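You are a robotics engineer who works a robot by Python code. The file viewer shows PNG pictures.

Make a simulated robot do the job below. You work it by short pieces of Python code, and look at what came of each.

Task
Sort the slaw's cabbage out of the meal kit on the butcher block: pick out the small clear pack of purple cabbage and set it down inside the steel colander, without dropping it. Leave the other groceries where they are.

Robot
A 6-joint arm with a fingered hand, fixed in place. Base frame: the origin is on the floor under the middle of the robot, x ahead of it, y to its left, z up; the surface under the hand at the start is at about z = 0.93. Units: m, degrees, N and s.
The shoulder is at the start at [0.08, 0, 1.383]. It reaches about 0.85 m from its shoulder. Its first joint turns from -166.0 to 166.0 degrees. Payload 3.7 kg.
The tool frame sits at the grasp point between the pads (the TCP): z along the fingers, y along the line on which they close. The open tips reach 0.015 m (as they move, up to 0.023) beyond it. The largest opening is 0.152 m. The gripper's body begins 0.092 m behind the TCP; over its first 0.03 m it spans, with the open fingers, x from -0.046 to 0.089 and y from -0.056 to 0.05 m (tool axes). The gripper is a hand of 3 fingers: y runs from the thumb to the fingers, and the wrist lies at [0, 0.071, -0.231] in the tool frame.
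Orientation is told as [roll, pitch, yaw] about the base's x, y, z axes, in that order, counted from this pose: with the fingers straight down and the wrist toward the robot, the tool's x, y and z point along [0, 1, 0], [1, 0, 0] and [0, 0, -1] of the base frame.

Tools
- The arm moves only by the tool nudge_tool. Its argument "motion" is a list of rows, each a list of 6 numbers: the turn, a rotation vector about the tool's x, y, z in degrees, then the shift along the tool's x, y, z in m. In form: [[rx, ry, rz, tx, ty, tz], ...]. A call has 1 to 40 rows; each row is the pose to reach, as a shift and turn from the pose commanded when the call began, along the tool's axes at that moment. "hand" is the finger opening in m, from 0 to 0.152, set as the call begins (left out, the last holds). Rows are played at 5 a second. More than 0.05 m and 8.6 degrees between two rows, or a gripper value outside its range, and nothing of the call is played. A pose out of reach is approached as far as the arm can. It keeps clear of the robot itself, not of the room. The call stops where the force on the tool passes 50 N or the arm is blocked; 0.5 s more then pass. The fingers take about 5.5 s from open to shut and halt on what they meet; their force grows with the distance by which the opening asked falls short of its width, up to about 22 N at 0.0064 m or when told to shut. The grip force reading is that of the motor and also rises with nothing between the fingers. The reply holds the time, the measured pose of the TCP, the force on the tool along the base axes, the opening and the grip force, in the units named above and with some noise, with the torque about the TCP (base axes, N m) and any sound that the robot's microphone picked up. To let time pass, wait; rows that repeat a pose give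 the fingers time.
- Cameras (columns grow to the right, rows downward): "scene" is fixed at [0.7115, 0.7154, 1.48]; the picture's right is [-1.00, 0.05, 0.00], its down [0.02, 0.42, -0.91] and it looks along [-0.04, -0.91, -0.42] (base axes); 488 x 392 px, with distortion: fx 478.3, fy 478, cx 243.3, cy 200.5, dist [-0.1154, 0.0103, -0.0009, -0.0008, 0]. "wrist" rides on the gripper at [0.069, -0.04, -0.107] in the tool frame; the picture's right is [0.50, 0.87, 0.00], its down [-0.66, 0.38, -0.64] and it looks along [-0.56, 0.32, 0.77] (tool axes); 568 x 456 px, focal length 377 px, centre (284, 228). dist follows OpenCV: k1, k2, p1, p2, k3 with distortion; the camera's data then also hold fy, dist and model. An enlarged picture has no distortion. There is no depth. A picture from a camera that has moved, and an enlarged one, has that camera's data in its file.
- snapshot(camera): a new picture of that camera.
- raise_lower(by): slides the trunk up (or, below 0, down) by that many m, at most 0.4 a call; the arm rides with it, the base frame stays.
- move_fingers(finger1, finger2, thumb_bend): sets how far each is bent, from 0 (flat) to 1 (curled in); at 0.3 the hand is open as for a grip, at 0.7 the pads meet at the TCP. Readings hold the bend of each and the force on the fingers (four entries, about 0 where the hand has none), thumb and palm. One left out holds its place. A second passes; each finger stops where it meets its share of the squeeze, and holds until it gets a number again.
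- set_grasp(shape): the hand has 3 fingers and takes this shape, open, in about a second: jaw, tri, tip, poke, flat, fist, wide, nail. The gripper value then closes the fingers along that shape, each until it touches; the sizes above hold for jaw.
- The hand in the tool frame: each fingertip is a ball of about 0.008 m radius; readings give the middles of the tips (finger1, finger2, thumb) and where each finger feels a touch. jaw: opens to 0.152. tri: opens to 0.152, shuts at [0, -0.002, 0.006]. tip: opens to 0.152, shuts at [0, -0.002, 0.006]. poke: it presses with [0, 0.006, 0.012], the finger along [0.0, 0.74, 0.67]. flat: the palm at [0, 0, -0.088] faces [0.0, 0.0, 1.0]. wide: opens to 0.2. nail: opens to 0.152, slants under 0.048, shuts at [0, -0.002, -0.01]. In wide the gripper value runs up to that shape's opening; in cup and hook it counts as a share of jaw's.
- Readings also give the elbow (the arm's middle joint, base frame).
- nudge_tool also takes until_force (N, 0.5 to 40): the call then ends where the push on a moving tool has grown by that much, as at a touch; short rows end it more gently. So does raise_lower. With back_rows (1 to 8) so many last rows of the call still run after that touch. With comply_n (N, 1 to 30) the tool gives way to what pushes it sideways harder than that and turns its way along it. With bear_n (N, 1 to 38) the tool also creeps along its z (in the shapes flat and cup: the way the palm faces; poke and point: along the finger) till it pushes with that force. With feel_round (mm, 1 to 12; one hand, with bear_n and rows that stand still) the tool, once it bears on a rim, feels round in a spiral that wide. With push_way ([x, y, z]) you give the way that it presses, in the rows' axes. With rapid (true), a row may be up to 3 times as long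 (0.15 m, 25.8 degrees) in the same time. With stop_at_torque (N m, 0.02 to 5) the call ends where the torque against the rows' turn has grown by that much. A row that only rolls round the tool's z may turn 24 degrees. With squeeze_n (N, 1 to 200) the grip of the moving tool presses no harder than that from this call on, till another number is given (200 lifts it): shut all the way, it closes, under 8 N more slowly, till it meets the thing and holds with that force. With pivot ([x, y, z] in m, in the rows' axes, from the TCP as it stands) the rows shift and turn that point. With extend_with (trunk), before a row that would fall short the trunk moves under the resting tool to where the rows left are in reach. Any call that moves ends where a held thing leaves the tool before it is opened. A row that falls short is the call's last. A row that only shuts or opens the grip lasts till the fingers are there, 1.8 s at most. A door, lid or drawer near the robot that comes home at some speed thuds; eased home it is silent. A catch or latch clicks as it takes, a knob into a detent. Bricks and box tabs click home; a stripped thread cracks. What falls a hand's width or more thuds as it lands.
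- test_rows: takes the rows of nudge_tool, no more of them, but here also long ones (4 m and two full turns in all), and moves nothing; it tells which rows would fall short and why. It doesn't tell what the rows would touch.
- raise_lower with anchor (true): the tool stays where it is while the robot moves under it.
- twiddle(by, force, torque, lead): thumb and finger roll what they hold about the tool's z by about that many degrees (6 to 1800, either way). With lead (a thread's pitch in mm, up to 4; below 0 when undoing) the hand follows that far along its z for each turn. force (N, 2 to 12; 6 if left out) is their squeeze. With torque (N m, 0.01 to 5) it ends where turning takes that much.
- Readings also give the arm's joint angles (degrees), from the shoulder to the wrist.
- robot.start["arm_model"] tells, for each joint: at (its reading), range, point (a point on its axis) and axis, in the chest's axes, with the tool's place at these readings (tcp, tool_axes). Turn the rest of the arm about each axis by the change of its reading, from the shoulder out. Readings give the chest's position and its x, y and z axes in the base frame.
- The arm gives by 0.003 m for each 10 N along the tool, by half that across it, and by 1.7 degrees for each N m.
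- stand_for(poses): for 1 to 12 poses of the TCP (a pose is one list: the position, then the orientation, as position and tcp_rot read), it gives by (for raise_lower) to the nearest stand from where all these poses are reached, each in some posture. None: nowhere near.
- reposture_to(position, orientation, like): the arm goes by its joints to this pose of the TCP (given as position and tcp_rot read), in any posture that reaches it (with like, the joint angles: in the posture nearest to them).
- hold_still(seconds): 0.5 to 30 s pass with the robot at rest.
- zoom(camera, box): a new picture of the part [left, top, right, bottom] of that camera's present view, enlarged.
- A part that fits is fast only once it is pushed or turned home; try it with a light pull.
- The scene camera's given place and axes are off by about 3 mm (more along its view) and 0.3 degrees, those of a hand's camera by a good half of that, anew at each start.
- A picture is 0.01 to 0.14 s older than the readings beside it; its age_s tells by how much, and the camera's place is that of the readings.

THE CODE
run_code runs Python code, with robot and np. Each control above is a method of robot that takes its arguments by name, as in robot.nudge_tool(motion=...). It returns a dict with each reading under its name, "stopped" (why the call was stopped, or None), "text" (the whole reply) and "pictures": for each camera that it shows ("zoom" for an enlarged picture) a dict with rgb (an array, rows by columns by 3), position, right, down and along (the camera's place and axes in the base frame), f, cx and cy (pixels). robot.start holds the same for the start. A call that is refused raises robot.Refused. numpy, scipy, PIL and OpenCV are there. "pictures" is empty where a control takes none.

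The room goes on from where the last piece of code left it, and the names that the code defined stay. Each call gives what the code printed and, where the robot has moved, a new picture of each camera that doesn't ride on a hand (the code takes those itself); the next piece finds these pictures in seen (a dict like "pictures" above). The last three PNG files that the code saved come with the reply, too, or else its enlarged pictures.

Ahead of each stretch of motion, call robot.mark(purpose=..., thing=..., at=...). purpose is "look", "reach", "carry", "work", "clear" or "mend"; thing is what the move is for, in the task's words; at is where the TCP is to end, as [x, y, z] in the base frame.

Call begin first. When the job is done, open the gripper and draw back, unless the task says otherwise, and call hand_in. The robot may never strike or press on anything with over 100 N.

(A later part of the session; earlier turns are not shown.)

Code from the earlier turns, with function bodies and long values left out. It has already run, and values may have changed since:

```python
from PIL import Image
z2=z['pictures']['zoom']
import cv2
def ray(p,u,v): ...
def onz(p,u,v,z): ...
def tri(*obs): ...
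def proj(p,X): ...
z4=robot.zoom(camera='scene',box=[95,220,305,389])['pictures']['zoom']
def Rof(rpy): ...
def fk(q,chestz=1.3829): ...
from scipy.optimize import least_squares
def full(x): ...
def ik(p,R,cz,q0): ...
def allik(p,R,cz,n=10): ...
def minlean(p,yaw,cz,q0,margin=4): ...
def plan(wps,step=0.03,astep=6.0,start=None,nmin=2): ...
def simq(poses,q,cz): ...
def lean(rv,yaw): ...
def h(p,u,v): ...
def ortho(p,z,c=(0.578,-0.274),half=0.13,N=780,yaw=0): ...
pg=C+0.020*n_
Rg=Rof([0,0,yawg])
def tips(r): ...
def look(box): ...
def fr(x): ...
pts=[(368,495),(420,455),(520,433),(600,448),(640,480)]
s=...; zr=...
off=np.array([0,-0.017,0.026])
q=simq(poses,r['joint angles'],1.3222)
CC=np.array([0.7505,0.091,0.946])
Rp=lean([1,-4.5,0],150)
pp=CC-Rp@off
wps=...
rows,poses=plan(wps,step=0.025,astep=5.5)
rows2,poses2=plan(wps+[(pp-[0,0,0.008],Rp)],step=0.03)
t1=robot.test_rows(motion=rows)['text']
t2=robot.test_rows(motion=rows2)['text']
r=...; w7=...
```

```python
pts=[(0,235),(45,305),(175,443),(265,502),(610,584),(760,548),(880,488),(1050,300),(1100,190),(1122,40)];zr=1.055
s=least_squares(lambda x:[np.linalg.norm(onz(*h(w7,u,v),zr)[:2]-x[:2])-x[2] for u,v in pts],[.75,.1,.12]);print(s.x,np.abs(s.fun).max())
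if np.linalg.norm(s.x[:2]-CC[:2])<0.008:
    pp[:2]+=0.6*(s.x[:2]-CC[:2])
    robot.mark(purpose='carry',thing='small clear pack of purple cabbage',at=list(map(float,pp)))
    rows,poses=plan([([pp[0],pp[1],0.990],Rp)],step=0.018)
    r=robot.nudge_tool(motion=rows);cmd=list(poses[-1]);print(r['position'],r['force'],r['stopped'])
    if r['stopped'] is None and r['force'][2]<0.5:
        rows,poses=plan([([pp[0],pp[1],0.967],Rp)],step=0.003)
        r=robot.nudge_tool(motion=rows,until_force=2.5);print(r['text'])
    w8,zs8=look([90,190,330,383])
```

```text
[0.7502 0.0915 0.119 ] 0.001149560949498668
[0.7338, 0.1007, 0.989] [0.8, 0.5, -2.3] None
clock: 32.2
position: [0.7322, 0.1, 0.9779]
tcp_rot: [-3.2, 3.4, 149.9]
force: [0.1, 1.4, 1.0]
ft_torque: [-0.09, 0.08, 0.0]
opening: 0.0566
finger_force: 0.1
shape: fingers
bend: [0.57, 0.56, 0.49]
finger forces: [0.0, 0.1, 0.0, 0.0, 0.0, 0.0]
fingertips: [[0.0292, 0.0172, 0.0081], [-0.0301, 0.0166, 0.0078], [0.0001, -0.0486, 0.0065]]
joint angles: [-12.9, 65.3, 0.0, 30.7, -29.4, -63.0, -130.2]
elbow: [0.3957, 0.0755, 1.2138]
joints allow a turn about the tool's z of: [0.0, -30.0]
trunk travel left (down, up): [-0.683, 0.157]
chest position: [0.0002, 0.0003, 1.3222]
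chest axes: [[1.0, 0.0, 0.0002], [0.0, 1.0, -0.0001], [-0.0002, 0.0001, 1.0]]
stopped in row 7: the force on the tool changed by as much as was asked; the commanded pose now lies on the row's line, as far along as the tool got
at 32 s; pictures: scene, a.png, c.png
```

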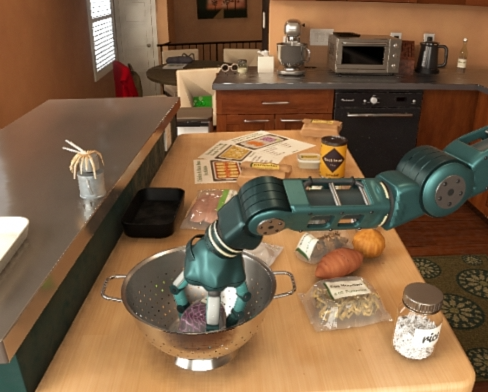

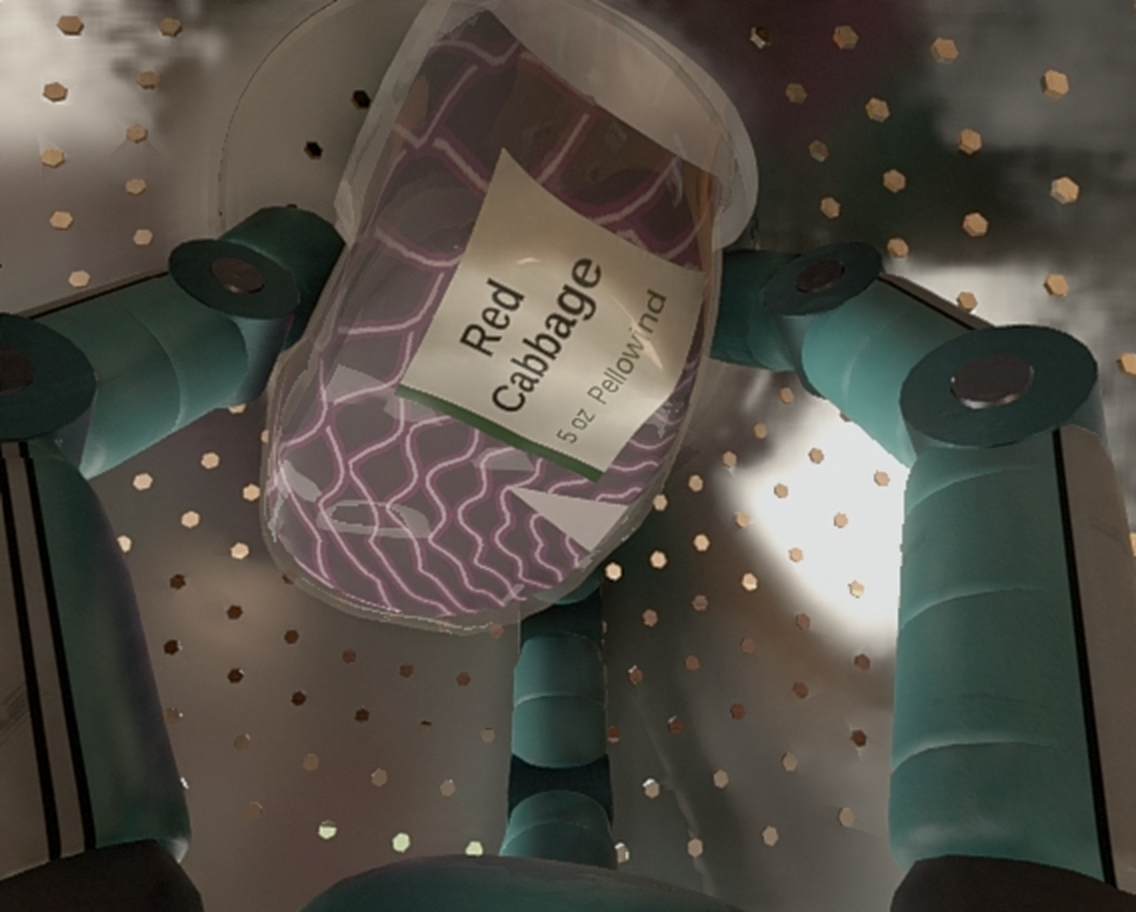

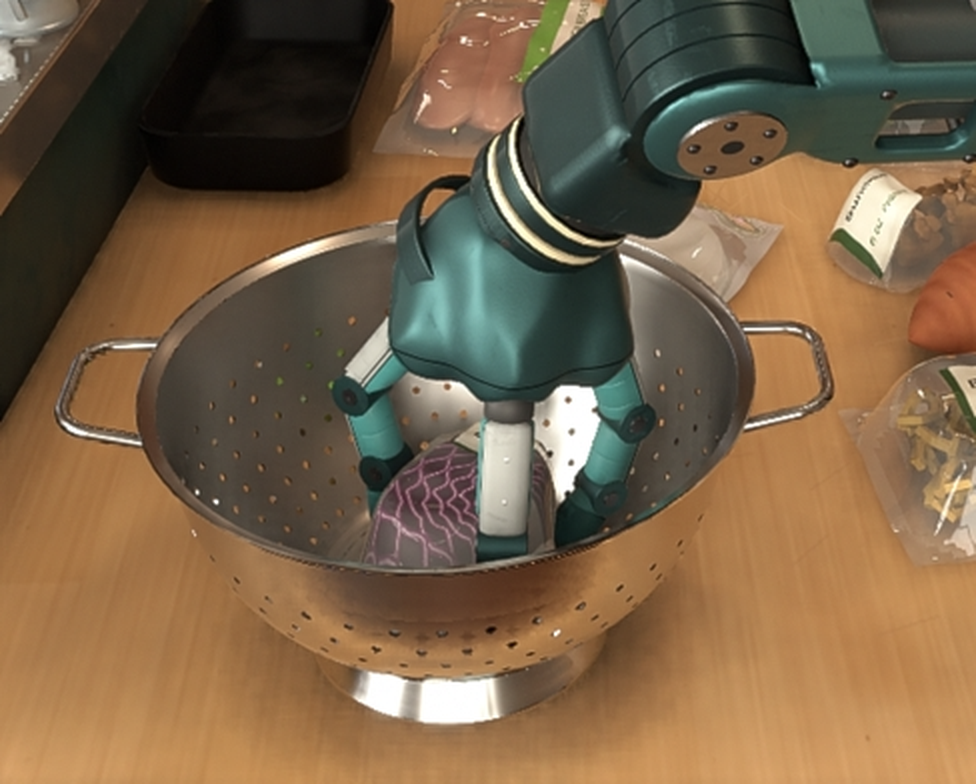

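```python
robot.mark(purpose='clear',thing='small clear pack of purple cabbage',at=[0.68,0.06,1.19])
r=robot.move_fingers(finger1=0.485,finger2=0.485,thumb_bend=0.41);print(r['text'])
w9,zs9=look([90,190,330,383])
```

```text
clock: 33.7
position: [0.7345, 0.0996, 0.978]
tcp_rot: [-3.3, 3.4, 150.0]
force: [2.9, 0.2, 0.8]
mean force: [0.64, 0.32, 0.83]
ft_torque: [-0.05, 0.03, 0.01]
opening: 0.0831
finger_force: 1.2
shape: fingers
bend: [0.48, 0.48, 0.43]
finger forces: [2.9, 0.0, 0.1, 0.1, 0.1, 0.0]
fingertips: [[0.0426, 0.0255, 0.0057], [-0.0428, 0.0247, 0.0062], [0.0004, -0.0633, 0.006]]
touch: [[0.0469, 0.033, 0.0094], -, -]
joint angles: [-12.8, 65.3, 0.0, 30.7, -29.3, -63.0, -130.3]
elbow: [0.3942, 0.0713, 1.2107]
trunk travel left (down, up): [-0.683, 0.157]
chest position: [0.0008, 0.0004, 1.3222]
chest axes: [[1.0, 0.0, -0.0003], [0.0, 1.0, -0.0002], [0.0003, 0.0002, 1.0]]
at 34 s; pictures: scene, a.png, c.png
```

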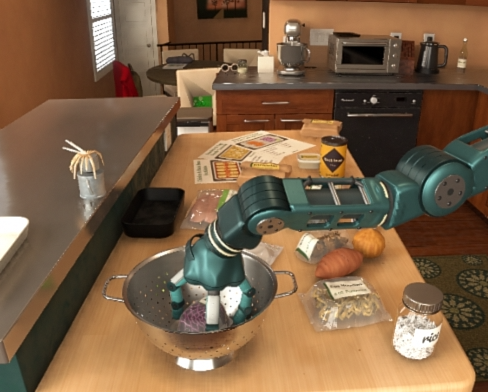

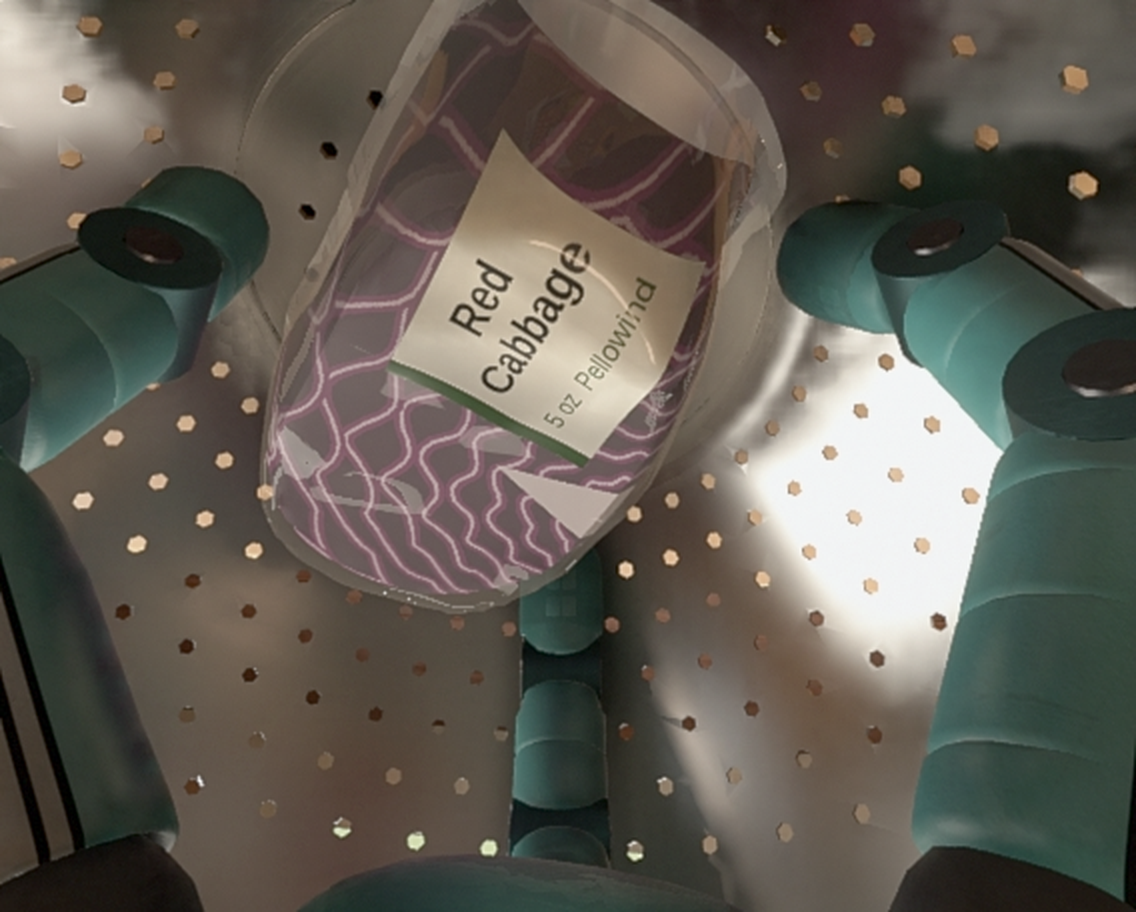

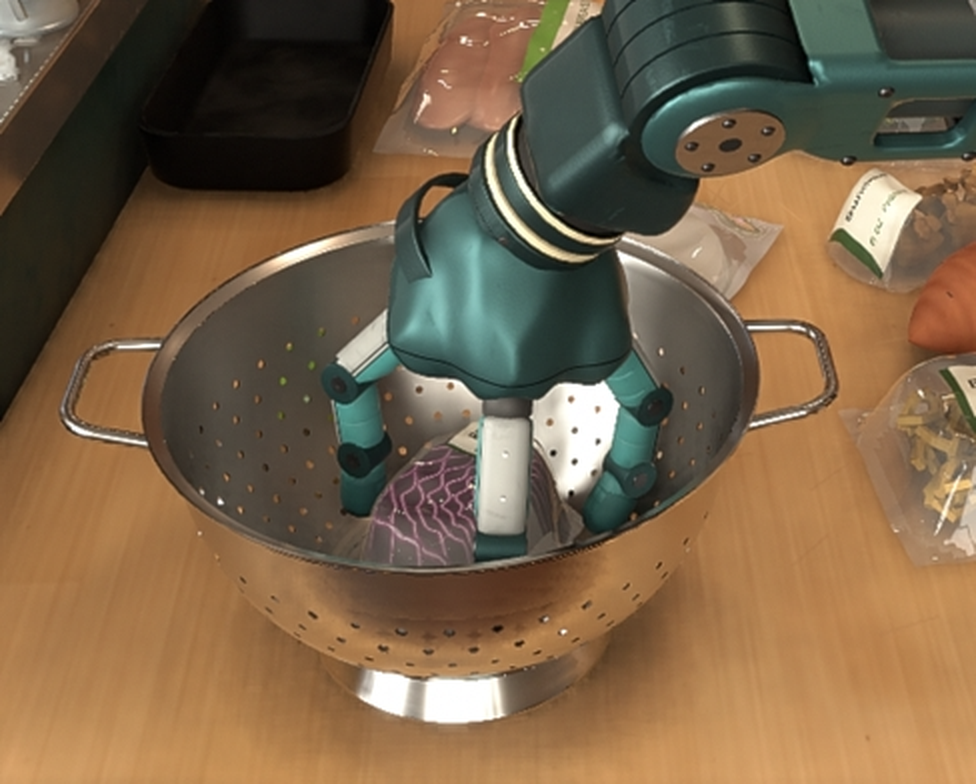

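```python
cmd=[np.array([pp[0],pp[1],0.978]),Rp.copy()]
robot.mark(purpose='clear',thing='small clear pack of purple cabbage',at=[0.68,0.09,1.20])
rows,poses=plan([([pp[0],pp[1],1.085],Rp)],step=0.02)
rowsb,posesb=plan([([pp[0]-.005,pp[1],1.13],Rp),([0.68,0.09,1.20],Rp)],step=0.025,start=list(poses[-1]))
simq(posesb[-2:],r['joint angles'],1.3222)
r=robot.nudge_tool(motion=rows);cmd=list(poses[-1]);print(r['position'],r['force'],r['stopped'])
if r['stopped'] is None and r['force'][2]>-1.5 and 'short' not in robot.test_rows(motion=rowsb)['text']:
    r=robot.nudge_tool(motion=rowsb,hand=0.152);cmd=list(posesb[-1]);print(r['text'])
w10,zs10=look([90,130,420,392])
Image.fromarray(np.hstack([z2['rgb'],zs10['rgb'],cv2.absdiff(z2['rgb'],zs10['rgb'])])).save('b.png')
```

```text
[0.6904 0.0922 1.1911] [ -13.   73.    0.   63.  -26.  -99. -149.] 0.0
[0.68 0.09 1.2 ] [ -13.   72.    0.   67.  -27. -102. -150.] 0.0
[0.7327, 0.0991, 1.0851] [0.6, 0.7, 0.7] None
clock: 37.5
position: [0.6795, 0.0911, 1.2]
tcp_rot: [-3.3, 3.5, 149.9]
force: [-0.4, 0.5, 0.5]
ft_torque: [0.0, 0.01, 0.01]
opening: 0.1518
finger_force: 0.1
shape: jaw
bend: [0.3, 0.3, 0.3]
finger forces: [0.0, 0.1, 0.1, 0.0, 0.0, 0.1]
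fingertips: [[0.073, 0.0419, 0.0054], [-0.0734, 0.0419, 0.0069], [0.0, -0.0841, 0.0056]]
joint angles: [-13.1, 72.1, 0.0, 66.9, -26.7, -101.5, -150.0]
elbow: [0.4073, 0.076, 1.2516]
joints allow a turn about the tool's z of: [50.0, -20.0]
trunk travel left (down, up): [-0.683, 0.157]
chest position: [0.0003, 0.0003, 1.3222]
chest axes: [[1.0, 0.0, 0.0001], [0.0, 1.0, -0.0001], [-0.0001, 0.0001, 1.0]]
at 37 s; pictures: scene, a.png, c.png, b.png
```

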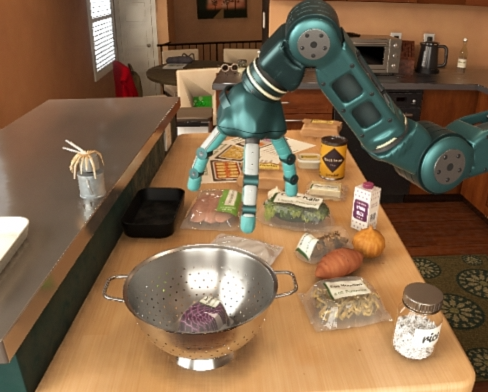

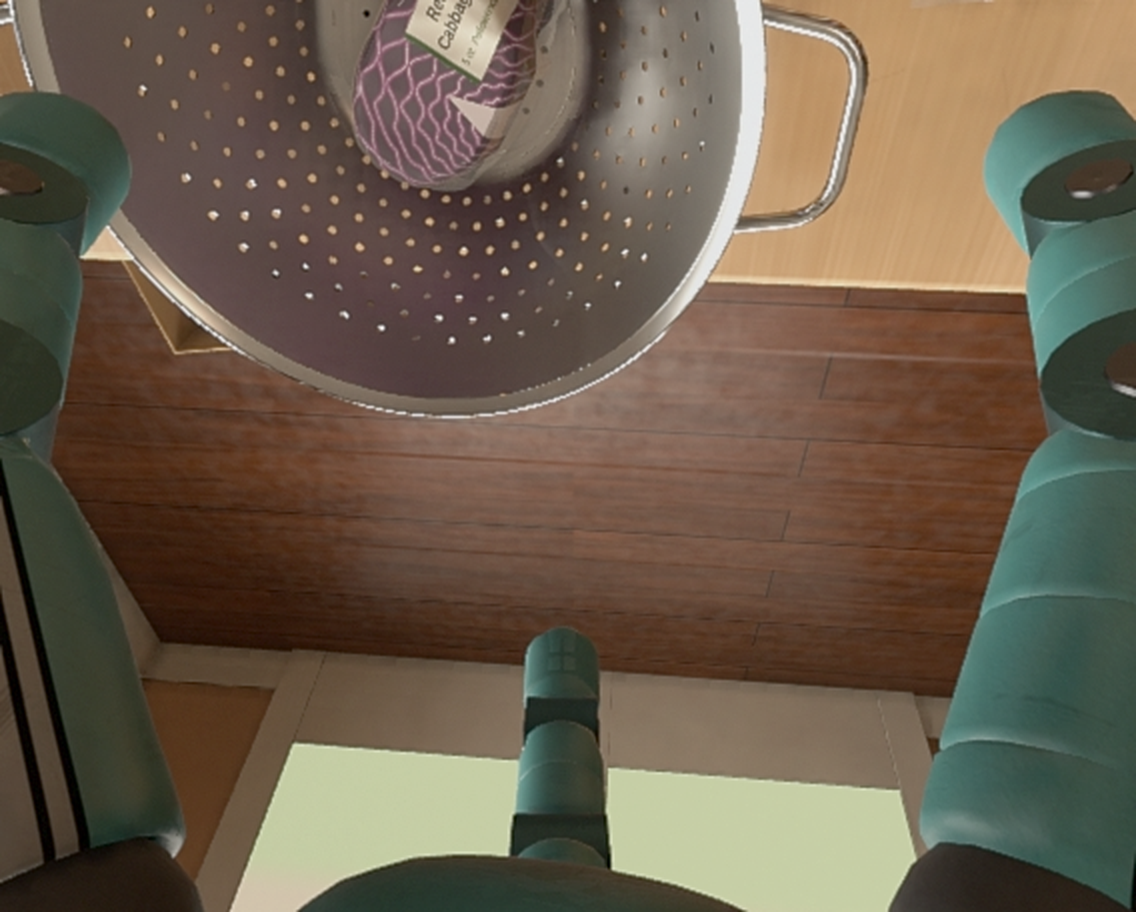

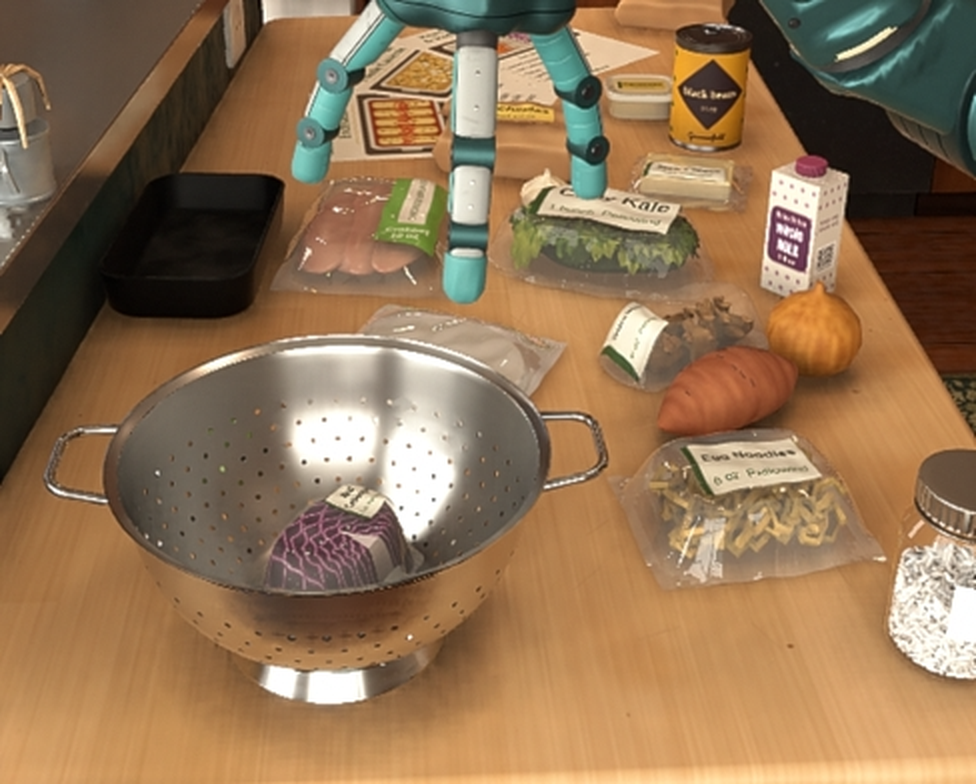

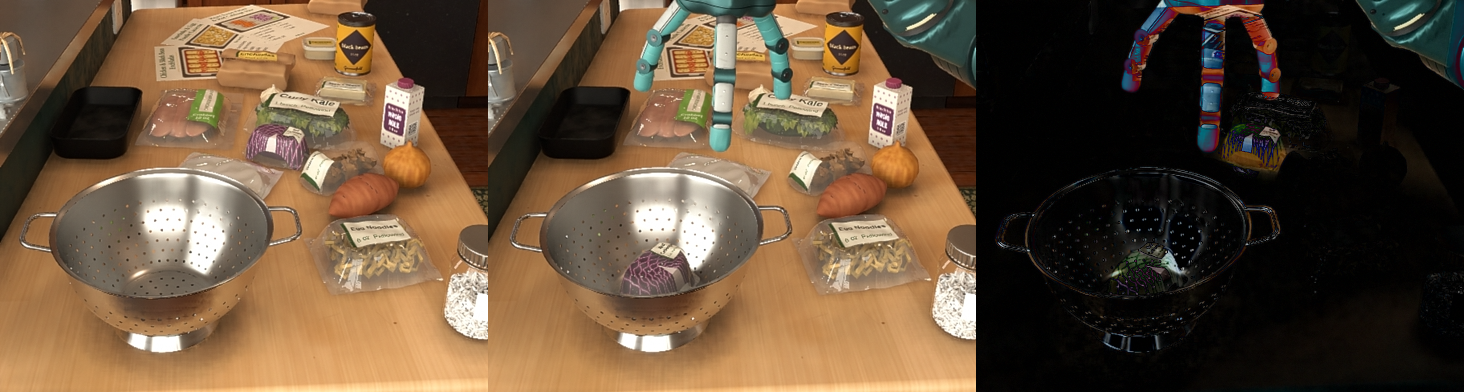

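Request:
hand_in()

```text
Handed in.
```

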